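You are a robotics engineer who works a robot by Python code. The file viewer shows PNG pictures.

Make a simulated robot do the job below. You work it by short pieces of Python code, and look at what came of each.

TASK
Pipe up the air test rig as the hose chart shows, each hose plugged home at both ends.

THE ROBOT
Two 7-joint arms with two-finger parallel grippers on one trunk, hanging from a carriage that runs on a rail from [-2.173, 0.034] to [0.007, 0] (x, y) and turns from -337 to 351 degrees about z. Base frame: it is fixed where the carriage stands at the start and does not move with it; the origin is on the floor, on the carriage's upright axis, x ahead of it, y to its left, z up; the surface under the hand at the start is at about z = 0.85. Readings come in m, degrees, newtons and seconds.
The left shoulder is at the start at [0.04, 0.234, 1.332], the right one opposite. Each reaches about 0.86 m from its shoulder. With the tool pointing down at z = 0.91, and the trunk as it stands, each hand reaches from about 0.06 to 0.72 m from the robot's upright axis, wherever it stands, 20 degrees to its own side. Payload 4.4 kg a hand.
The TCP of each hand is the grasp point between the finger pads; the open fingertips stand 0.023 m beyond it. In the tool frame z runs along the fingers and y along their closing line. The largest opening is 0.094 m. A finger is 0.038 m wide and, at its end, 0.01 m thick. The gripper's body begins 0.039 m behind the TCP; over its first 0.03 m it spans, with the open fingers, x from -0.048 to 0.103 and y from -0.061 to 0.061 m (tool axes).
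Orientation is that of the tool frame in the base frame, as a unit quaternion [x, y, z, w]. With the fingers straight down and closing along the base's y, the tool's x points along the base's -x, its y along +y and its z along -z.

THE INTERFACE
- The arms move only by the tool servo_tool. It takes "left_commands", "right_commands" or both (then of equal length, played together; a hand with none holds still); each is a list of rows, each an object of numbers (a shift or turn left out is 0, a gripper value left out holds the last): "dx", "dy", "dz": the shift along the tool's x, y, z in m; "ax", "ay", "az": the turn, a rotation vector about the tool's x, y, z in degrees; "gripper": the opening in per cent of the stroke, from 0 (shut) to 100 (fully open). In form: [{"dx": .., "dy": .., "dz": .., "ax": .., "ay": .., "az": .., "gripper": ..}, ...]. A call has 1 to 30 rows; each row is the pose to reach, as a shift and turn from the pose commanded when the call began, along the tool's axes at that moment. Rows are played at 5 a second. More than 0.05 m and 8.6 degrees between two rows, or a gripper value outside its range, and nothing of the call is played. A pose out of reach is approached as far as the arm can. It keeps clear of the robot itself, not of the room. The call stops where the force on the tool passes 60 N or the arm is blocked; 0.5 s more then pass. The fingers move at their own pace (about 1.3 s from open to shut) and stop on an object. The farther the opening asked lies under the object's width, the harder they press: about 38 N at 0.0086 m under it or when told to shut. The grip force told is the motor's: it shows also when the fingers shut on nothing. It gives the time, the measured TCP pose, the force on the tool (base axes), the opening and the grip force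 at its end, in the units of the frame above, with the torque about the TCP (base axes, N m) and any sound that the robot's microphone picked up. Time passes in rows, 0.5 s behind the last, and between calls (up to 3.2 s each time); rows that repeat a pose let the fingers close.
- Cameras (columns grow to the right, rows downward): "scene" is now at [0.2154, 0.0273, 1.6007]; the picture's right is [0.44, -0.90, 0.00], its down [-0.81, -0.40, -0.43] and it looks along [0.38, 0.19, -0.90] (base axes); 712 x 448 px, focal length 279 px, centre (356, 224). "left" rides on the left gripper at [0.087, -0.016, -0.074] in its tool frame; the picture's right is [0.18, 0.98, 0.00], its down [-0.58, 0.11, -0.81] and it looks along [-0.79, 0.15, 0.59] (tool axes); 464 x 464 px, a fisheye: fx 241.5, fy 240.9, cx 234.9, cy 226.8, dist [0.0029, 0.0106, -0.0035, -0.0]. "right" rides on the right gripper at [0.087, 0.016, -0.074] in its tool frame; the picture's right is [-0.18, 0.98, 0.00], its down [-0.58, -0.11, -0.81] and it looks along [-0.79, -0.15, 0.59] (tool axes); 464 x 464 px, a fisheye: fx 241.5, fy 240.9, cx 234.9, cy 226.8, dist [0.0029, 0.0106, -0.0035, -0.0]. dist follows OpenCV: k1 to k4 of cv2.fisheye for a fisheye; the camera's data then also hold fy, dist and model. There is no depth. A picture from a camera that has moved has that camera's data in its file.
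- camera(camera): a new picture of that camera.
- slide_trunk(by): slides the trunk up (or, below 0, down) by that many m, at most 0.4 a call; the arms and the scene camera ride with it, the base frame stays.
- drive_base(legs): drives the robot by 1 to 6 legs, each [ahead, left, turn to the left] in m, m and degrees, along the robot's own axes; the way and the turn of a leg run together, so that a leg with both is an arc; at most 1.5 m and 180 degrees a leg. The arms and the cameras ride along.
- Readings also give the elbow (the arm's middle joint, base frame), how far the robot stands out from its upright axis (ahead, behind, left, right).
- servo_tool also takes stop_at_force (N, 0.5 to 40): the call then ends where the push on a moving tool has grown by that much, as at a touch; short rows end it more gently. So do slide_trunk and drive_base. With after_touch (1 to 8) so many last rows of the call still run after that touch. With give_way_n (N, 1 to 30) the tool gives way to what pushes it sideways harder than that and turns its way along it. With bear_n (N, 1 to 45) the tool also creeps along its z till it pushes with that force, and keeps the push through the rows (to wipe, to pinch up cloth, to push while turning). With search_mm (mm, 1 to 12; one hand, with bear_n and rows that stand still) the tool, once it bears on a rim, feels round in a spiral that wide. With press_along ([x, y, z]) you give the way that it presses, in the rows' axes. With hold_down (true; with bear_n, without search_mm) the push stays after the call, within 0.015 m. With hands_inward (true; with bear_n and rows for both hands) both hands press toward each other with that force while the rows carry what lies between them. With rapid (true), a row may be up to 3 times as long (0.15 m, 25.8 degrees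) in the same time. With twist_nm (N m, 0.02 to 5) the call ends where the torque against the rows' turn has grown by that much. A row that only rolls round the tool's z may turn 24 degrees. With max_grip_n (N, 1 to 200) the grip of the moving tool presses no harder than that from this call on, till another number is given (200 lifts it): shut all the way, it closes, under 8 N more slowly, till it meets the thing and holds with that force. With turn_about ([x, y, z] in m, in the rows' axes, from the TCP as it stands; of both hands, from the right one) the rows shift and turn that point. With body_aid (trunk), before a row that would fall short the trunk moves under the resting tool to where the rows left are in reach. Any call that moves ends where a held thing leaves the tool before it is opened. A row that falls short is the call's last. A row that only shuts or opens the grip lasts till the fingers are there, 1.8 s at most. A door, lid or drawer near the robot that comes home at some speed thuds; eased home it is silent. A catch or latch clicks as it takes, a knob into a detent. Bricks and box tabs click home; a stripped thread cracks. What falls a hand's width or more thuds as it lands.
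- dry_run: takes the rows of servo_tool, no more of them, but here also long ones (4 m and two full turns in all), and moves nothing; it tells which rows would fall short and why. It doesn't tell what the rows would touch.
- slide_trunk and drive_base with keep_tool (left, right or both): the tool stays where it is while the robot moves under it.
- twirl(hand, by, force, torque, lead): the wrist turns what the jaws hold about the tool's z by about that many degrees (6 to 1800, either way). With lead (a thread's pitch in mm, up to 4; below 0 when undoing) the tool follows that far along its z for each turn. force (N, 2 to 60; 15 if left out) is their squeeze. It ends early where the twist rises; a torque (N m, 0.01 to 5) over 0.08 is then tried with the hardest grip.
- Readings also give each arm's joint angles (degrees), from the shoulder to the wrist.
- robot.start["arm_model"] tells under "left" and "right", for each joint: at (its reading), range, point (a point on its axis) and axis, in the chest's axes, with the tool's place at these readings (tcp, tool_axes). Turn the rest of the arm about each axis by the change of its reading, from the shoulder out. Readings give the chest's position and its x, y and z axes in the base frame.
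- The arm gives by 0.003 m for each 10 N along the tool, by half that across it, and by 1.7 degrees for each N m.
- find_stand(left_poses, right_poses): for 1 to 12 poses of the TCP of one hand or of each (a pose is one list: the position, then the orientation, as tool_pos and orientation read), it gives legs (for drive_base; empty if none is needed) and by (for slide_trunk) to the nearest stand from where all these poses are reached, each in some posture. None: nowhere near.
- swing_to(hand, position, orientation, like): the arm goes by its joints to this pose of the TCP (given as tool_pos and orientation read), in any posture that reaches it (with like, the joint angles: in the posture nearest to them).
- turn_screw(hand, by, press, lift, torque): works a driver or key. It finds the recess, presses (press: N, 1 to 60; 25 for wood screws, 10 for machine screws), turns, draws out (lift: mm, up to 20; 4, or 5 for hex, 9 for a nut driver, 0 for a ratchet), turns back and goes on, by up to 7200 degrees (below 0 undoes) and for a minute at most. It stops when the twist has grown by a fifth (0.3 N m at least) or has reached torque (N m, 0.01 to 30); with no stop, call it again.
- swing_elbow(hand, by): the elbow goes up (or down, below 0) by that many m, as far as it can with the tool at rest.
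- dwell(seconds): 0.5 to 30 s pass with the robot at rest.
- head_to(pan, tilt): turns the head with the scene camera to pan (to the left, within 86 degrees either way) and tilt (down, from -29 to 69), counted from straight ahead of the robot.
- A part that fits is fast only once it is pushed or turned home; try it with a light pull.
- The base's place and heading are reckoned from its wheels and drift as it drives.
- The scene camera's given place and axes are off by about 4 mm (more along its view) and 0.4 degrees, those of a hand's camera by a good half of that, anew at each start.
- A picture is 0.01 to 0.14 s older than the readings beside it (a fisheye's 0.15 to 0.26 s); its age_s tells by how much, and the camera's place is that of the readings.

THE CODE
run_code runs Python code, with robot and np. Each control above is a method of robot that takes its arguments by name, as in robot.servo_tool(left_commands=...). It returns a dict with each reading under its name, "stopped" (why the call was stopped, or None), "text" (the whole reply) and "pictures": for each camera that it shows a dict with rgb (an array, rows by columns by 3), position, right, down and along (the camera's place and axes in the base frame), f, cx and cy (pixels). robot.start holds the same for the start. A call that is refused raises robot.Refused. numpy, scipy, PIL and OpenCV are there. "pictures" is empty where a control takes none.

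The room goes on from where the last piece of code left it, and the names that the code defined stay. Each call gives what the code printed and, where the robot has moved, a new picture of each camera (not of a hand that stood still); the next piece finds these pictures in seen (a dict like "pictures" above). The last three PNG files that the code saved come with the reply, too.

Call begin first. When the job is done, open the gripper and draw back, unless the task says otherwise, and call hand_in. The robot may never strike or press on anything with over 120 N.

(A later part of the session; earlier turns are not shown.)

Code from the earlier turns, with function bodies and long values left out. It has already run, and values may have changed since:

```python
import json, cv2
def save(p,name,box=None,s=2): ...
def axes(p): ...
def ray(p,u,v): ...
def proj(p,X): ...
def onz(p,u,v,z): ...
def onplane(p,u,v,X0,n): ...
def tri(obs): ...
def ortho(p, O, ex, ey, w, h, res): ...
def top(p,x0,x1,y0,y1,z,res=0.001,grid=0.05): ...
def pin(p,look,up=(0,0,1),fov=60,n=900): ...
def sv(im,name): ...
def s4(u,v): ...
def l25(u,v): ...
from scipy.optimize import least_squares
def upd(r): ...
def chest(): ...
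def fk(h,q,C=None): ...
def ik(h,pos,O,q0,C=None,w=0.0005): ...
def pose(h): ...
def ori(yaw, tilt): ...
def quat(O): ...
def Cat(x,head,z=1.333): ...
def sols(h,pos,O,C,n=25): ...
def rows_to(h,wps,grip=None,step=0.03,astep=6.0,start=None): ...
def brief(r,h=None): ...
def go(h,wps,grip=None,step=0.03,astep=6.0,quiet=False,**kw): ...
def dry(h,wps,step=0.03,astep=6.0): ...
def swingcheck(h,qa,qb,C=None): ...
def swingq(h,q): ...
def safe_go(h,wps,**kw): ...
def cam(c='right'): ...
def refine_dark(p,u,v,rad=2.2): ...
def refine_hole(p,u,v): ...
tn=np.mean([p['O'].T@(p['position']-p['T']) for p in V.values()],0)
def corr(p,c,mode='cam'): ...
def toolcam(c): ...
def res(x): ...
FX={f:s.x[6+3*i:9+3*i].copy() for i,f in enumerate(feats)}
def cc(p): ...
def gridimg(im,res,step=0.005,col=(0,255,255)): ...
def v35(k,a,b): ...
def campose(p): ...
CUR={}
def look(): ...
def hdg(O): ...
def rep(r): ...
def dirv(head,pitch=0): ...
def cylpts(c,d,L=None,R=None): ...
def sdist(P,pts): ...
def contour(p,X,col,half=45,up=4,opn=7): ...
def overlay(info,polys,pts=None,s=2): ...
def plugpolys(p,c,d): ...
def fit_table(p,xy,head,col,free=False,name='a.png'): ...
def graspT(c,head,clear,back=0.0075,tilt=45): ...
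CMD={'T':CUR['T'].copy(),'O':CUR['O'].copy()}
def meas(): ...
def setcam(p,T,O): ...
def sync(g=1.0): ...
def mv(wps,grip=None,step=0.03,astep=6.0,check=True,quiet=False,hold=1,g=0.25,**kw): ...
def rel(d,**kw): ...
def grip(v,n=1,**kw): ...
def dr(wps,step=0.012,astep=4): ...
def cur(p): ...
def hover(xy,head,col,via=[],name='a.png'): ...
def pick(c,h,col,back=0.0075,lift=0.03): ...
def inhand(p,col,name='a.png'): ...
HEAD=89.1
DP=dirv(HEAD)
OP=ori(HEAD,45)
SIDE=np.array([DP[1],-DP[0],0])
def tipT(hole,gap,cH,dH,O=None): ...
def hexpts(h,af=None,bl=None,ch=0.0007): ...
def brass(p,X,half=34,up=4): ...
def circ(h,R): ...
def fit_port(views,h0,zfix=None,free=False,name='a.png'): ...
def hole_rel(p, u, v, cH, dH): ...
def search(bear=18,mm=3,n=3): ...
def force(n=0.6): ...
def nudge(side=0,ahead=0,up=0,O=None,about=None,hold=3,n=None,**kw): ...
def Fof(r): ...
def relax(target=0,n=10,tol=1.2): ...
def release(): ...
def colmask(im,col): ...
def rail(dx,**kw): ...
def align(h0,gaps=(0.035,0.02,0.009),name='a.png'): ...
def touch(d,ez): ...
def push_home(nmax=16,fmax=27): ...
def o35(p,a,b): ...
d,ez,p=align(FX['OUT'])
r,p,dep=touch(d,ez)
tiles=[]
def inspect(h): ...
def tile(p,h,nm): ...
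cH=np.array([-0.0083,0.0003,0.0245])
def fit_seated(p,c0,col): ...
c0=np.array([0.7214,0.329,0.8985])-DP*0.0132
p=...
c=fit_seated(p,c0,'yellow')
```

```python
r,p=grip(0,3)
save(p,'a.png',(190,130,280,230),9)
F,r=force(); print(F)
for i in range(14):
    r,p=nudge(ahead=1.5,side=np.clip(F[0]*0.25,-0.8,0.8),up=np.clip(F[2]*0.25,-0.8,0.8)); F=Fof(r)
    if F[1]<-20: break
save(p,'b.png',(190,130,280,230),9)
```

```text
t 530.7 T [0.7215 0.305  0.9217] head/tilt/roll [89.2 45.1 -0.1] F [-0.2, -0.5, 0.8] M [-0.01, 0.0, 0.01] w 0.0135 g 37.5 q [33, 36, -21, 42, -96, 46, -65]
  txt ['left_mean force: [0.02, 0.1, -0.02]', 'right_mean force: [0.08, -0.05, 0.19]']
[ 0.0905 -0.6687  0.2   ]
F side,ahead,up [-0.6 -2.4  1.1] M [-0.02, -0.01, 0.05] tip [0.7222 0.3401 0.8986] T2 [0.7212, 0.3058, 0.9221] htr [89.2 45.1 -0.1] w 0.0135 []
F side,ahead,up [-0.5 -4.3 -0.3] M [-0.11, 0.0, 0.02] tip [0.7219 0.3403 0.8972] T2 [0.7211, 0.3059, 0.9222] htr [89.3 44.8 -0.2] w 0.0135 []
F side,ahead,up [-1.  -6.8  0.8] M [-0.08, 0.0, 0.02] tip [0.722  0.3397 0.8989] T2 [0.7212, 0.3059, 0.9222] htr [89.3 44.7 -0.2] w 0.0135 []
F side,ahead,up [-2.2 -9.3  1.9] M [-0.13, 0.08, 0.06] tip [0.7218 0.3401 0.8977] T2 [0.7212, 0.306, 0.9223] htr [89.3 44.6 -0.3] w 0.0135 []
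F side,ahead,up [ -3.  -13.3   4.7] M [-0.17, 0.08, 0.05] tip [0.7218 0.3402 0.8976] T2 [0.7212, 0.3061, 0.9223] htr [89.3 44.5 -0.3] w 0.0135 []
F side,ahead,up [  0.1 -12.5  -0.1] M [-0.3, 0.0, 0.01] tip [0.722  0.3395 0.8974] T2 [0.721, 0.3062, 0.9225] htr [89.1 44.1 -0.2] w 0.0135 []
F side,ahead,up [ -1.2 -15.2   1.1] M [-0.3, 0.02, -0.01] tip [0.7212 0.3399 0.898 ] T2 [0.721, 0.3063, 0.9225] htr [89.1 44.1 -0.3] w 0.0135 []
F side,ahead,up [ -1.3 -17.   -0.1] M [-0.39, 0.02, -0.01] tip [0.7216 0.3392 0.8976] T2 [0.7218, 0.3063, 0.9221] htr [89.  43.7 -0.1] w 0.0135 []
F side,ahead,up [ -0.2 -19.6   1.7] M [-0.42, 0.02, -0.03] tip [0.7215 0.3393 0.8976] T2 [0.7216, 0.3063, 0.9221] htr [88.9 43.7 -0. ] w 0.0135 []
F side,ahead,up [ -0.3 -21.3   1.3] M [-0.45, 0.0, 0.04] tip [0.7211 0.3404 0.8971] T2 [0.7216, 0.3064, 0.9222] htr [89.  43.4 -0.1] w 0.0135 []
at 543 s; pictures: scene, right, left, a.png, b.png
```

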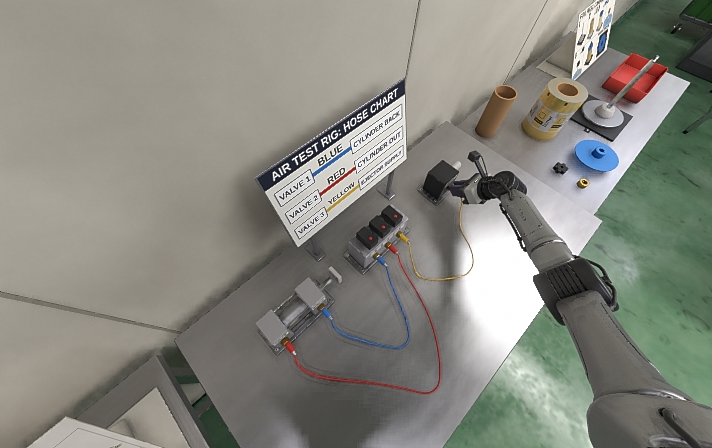

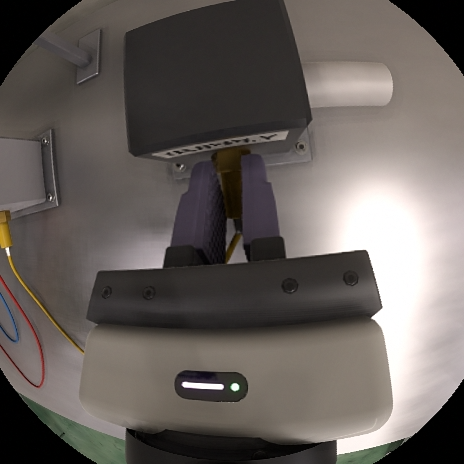

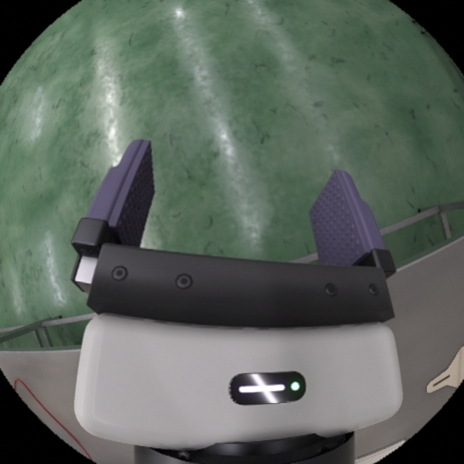

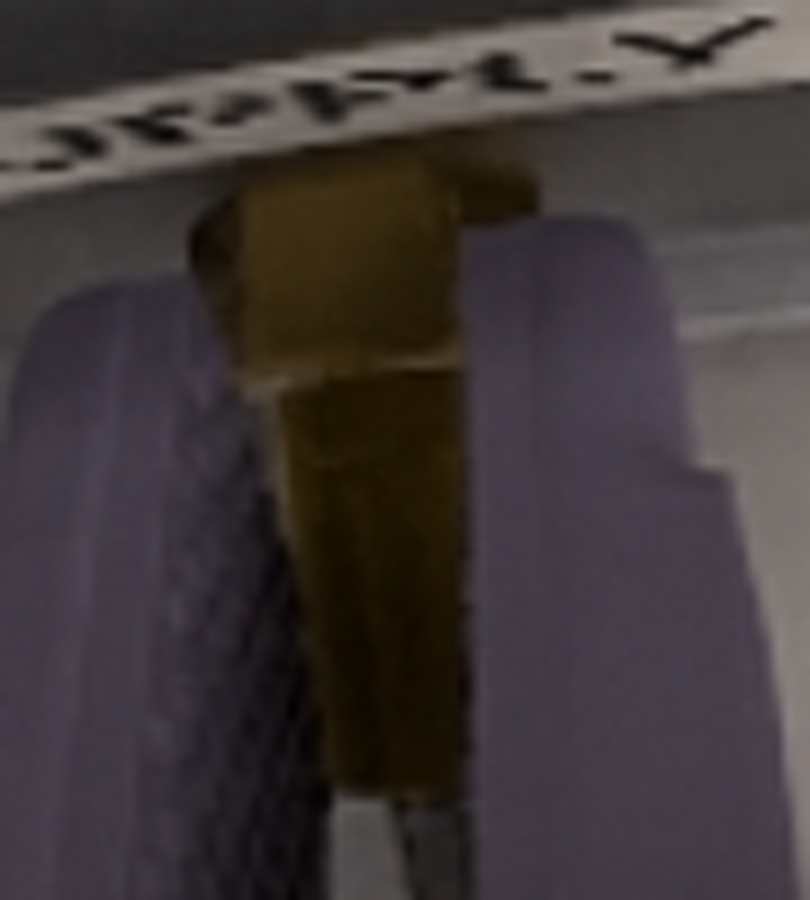

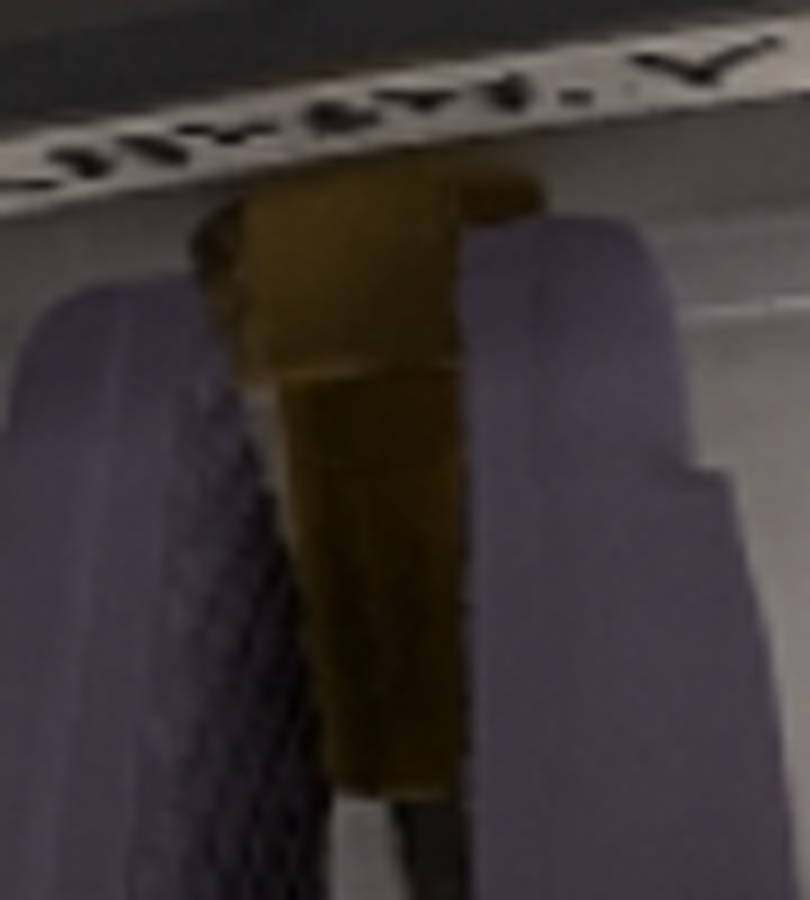

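```python
r,p=relax(0,n=7,tol=1.5)
r,p=release()
save(p,'a.png',(160,60,310,220),5)
r,p=mv(([0.46,0.23,0.99],ori(100,45)),grip=100,hold=4)
save(p,'b.png',(60,0,420,280),3)
r,p=mv(([0.62,0.02,1.15],ori(110,35)),hold=3)
r=upd(robot.dwell(seconds=3)); brief(r)
r=upd(robot.head_to(pan=-8,tilt=64))
S=cam('scene'); save(S,'c.png',(200,70,560,420),3.5)
```

```text
F side,ahead,up [ -0.3 -17.9  -0.2] M [-0.49, -0.01, -0.04] tip [0.7214 0.3398 0.8977] T2 [0.7216, 0.3064, 0.9221] htr [88.9 43.7 -0.2] w 0.0135 []
F side,ahead,up [  3.4 -12.1  -0.9] M [-0.41, -0.04, -0.06] tip [0.7213 0.3389 0.8978] T2 [0.7214, 0.3063, 0.922] htr [88.9 43.9  0. ] w 0.0135 []
F side,ahead,up [ 2.5 -8.4 -1.9] M [-0.35, -0.06, -0.1] tip [0.7211 0.3392 0.8964] T2 [0.7215, 0.3062, 0.9219] htr [89.  44.2 -0. ] w 0.0135 []
F side,ahead,up [ 4.1 -3.4 -4.4] M [-0.29, -0.09, -0.1] tip [0.7218 0.3398 0.8988] T2 [0.7214, 0.3061, 0.9218] htr [88.9 44.4  0. ] w 0.0135 []
F side,ahead,up [ 3.7 -0.1 -5.2] M [-0.21, -0.08, -0.09] tip [0.7214 0.3386 0.8986] T2 [0.7214, 0.306, 0.9218] htr [89.1 44.6  0.1] w 0.0135 []
F side,ahead,up [ 0.8 -3.1  0.2] M [-0.15, -0.02, -0.02] tip [0.7216 0.3395 0.8984] T2 [0.7216, 0.3059, 0.9217] htr [89.2 44.7 -0.2] w 0.0135 []
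F side,ahead,up [ 1.2 -1.4 -0.3] M [-0.13, -0.03, -0.04] tip [0.7209 0.3397 0.8976] T2 [0.7216, 0.3058, 0.9216] htr [89.2 44.9 -0. ] w 0.0135 []
t 554.7 T [0.72   0.3051 0.9209] head/tilt/roll [89.2 44.9 -0. ] F [0.3, -0.4, 0.5] M [0.0, 0.0, 0.01] w 0.0306 g 0.2 q [33, 36, -22, 43, -96, 46, -65]
  txt ['left_mean force: [0.01, 0.01, 0.04]', 'right_mean force: [0.41, -0.21, 0.14]']
t 557.9 T [0.7198 0.2609 0.9574] head/tilt/roll [89.1 44.9 -0. ] F [-0.1, 1.0, 0.4] M [-0.05, 0.02, 0.03] w 0.0306 g 0.1 q [24, 44, -19, 60, -96, 48, -55]
   cmd [0.72   0.2613 0.9572] meas-cmd mm [0.  0.9 1.5] deg [-0.  0. -0.]
t 560.6 T [0.4606 0.2313 0.9893] head/tilt/roll [99.9 45.  -0.2] F [-0.2, 0.9, -0.6] M [-0.01, 0.02, 0.03] w 0.0937 g 0.0 q [-4, 48, -19, 113, -127, 45, -14]
  txt ['left_mean force: [0.08, -0.07, 0.04]', 'right_mean force: [-0.16, 0.06, 0.16]']
   cmd [0.4602 0.2302 0.9899] meas-cmd mm [ 0.6  0.9 -0.4] deg [-0.   0.2 -0.1]
t 563.5 T [0.6177 0.0212 1.1493] head/tilt/roll [110.   35.3   0.1] F [-0.9, 0.0, 0.6] M [-0.01, 0.03, -0.01] w 0.0937 g 0.0 q [-48, 63, 47, 111, -80, 70, -54]
  txt ['left_mean force: [0.42, -0.22, 0.23]', 'right_mean force: [0.32, -0.04, -0.04]']
   cmd [0.6196 0.0201 1.1498] meas-cmd mm [-1.7  0.4 -0.7] deg [ 0.3 -0.  -0. ]
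left t 566.5 pos [-0.5171, -0.1955, 1.0677] z [-0.198 -0.801 -0.565] x [-0.443 -0.442  0.78 ] F [1.4, 0.0, -0.3] M [-0.01, 0.0, 0.02] w 0.094 g 0.1 q [-51.4, 71.7, -94.5, 114.7, -2.6, -29.9, 83.6] elb [-0.5479, 0.2218, 1.3018]
right t 566.5 pos [0.619, 0.0195, 1.1492] z [-0.195  0.542 -0.818] x [-0.28   0.768  0.576] F [0.7, 0.2, -0.8] M [0.04, 0.0, 0.01] w 0.0937 g 0.0 q [-48.2, 62.9, 47.4, 111.2, -80.4, 70.1, -53.4] elb [0.4656, -0.3353, 1.2753]
extra {'left_mean force': [-0.05, 0.03, 0.12], 'right_mean force': [0.08, 0.23, 0.0]}
txt ['left_mean force: [-0.05, 0.03, 0.12]', 'right_mean force: [0.08, 0.23, 0.0]']
at 568 s; pictures: scene, right, left, a.png, b.png, c.png
```

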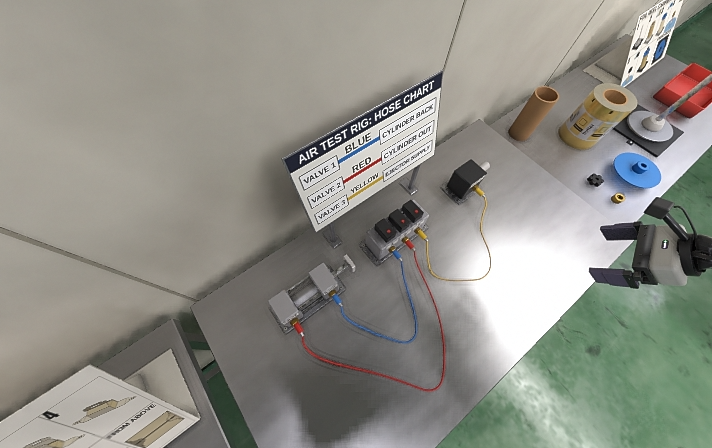

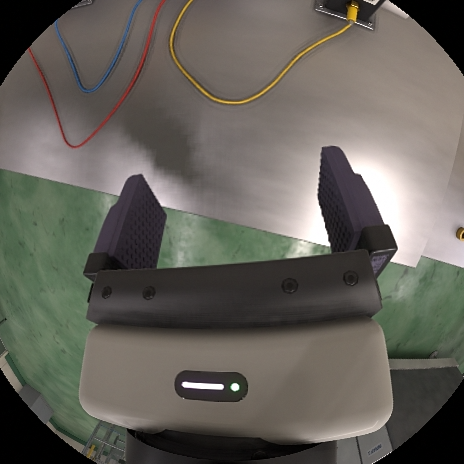

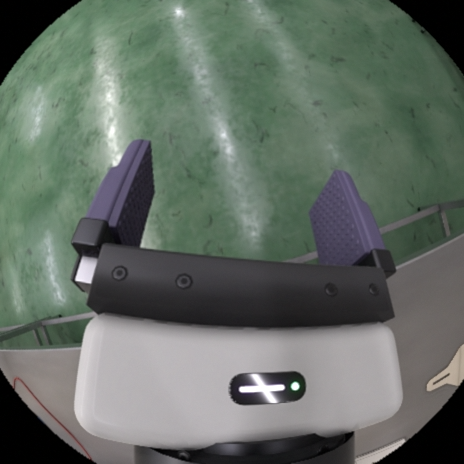

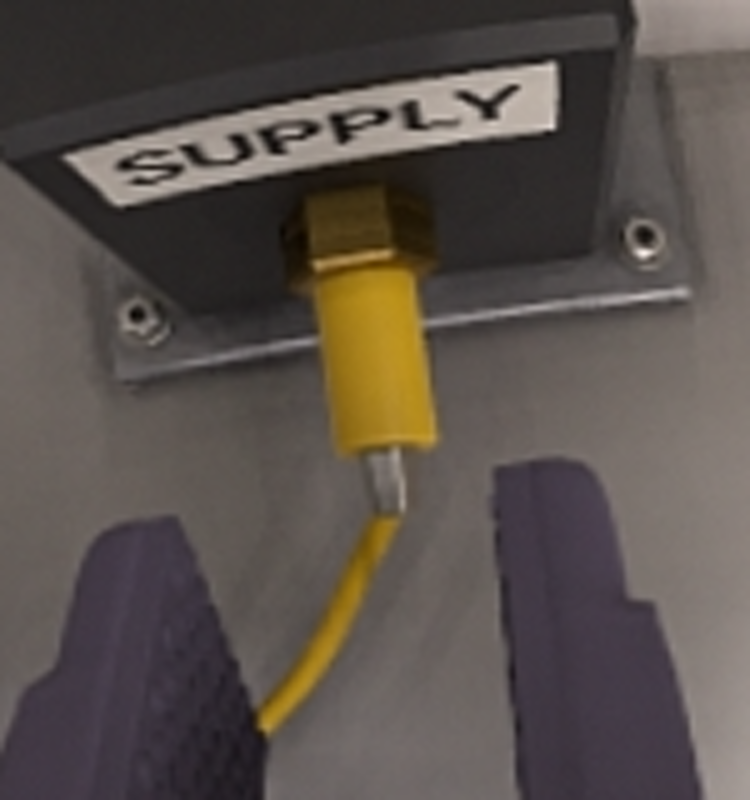

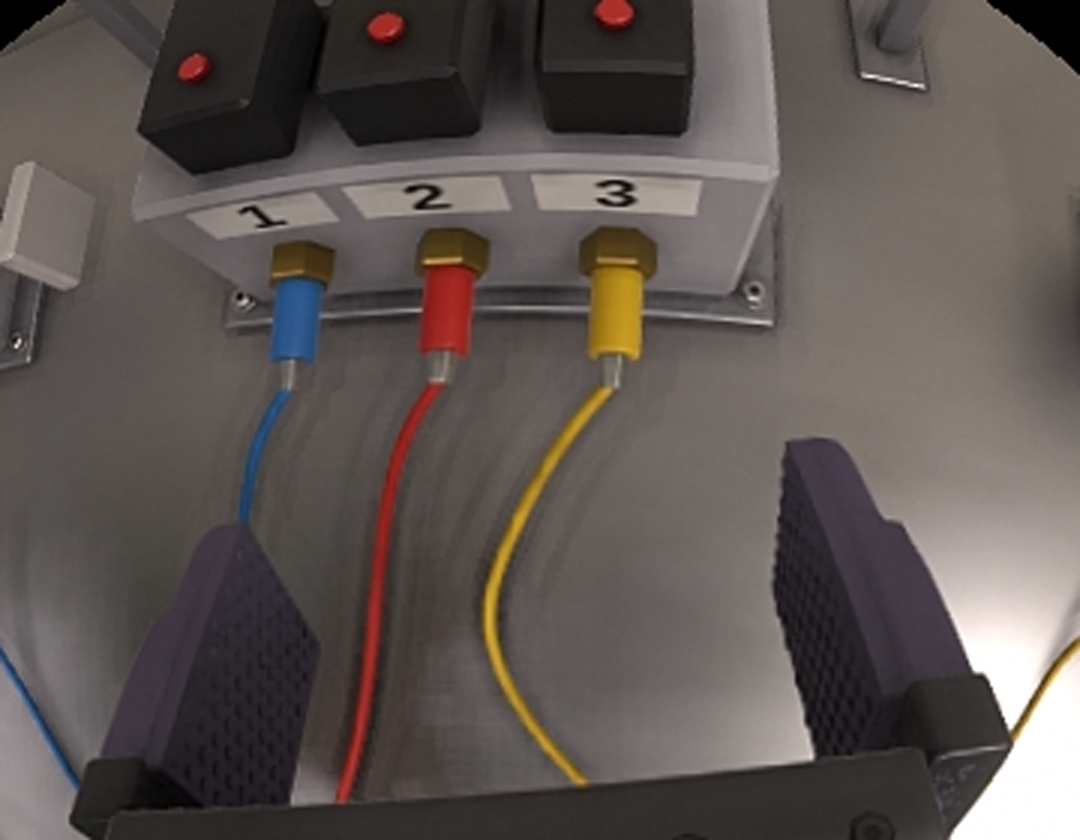

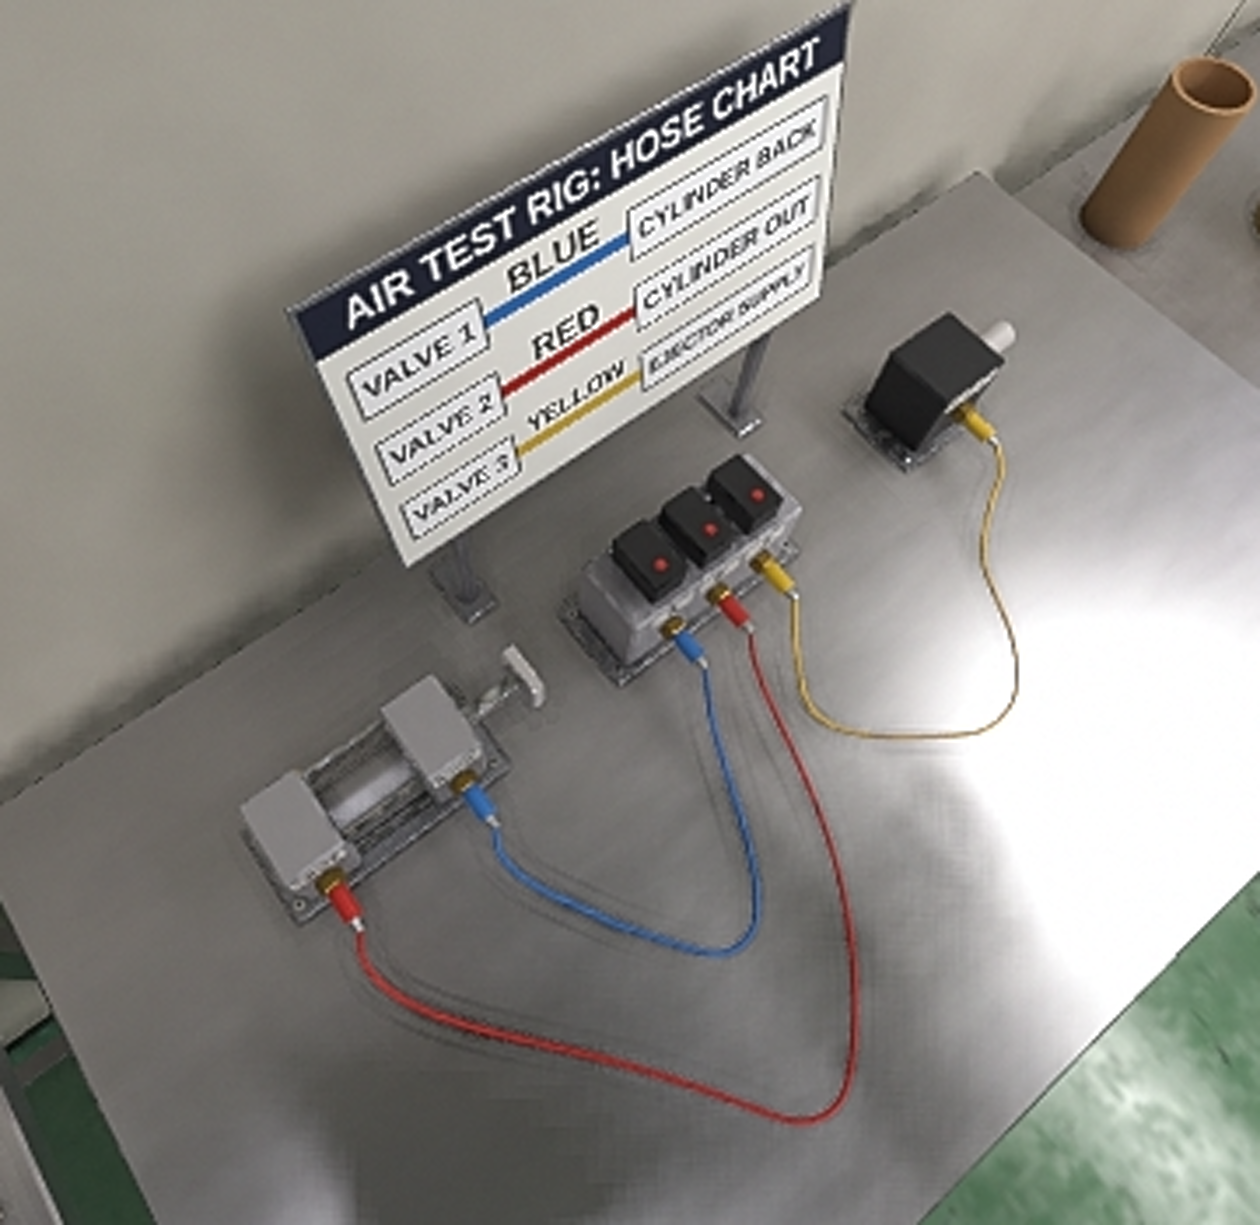

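Request:
hand_in()

```text
Handed in.
```

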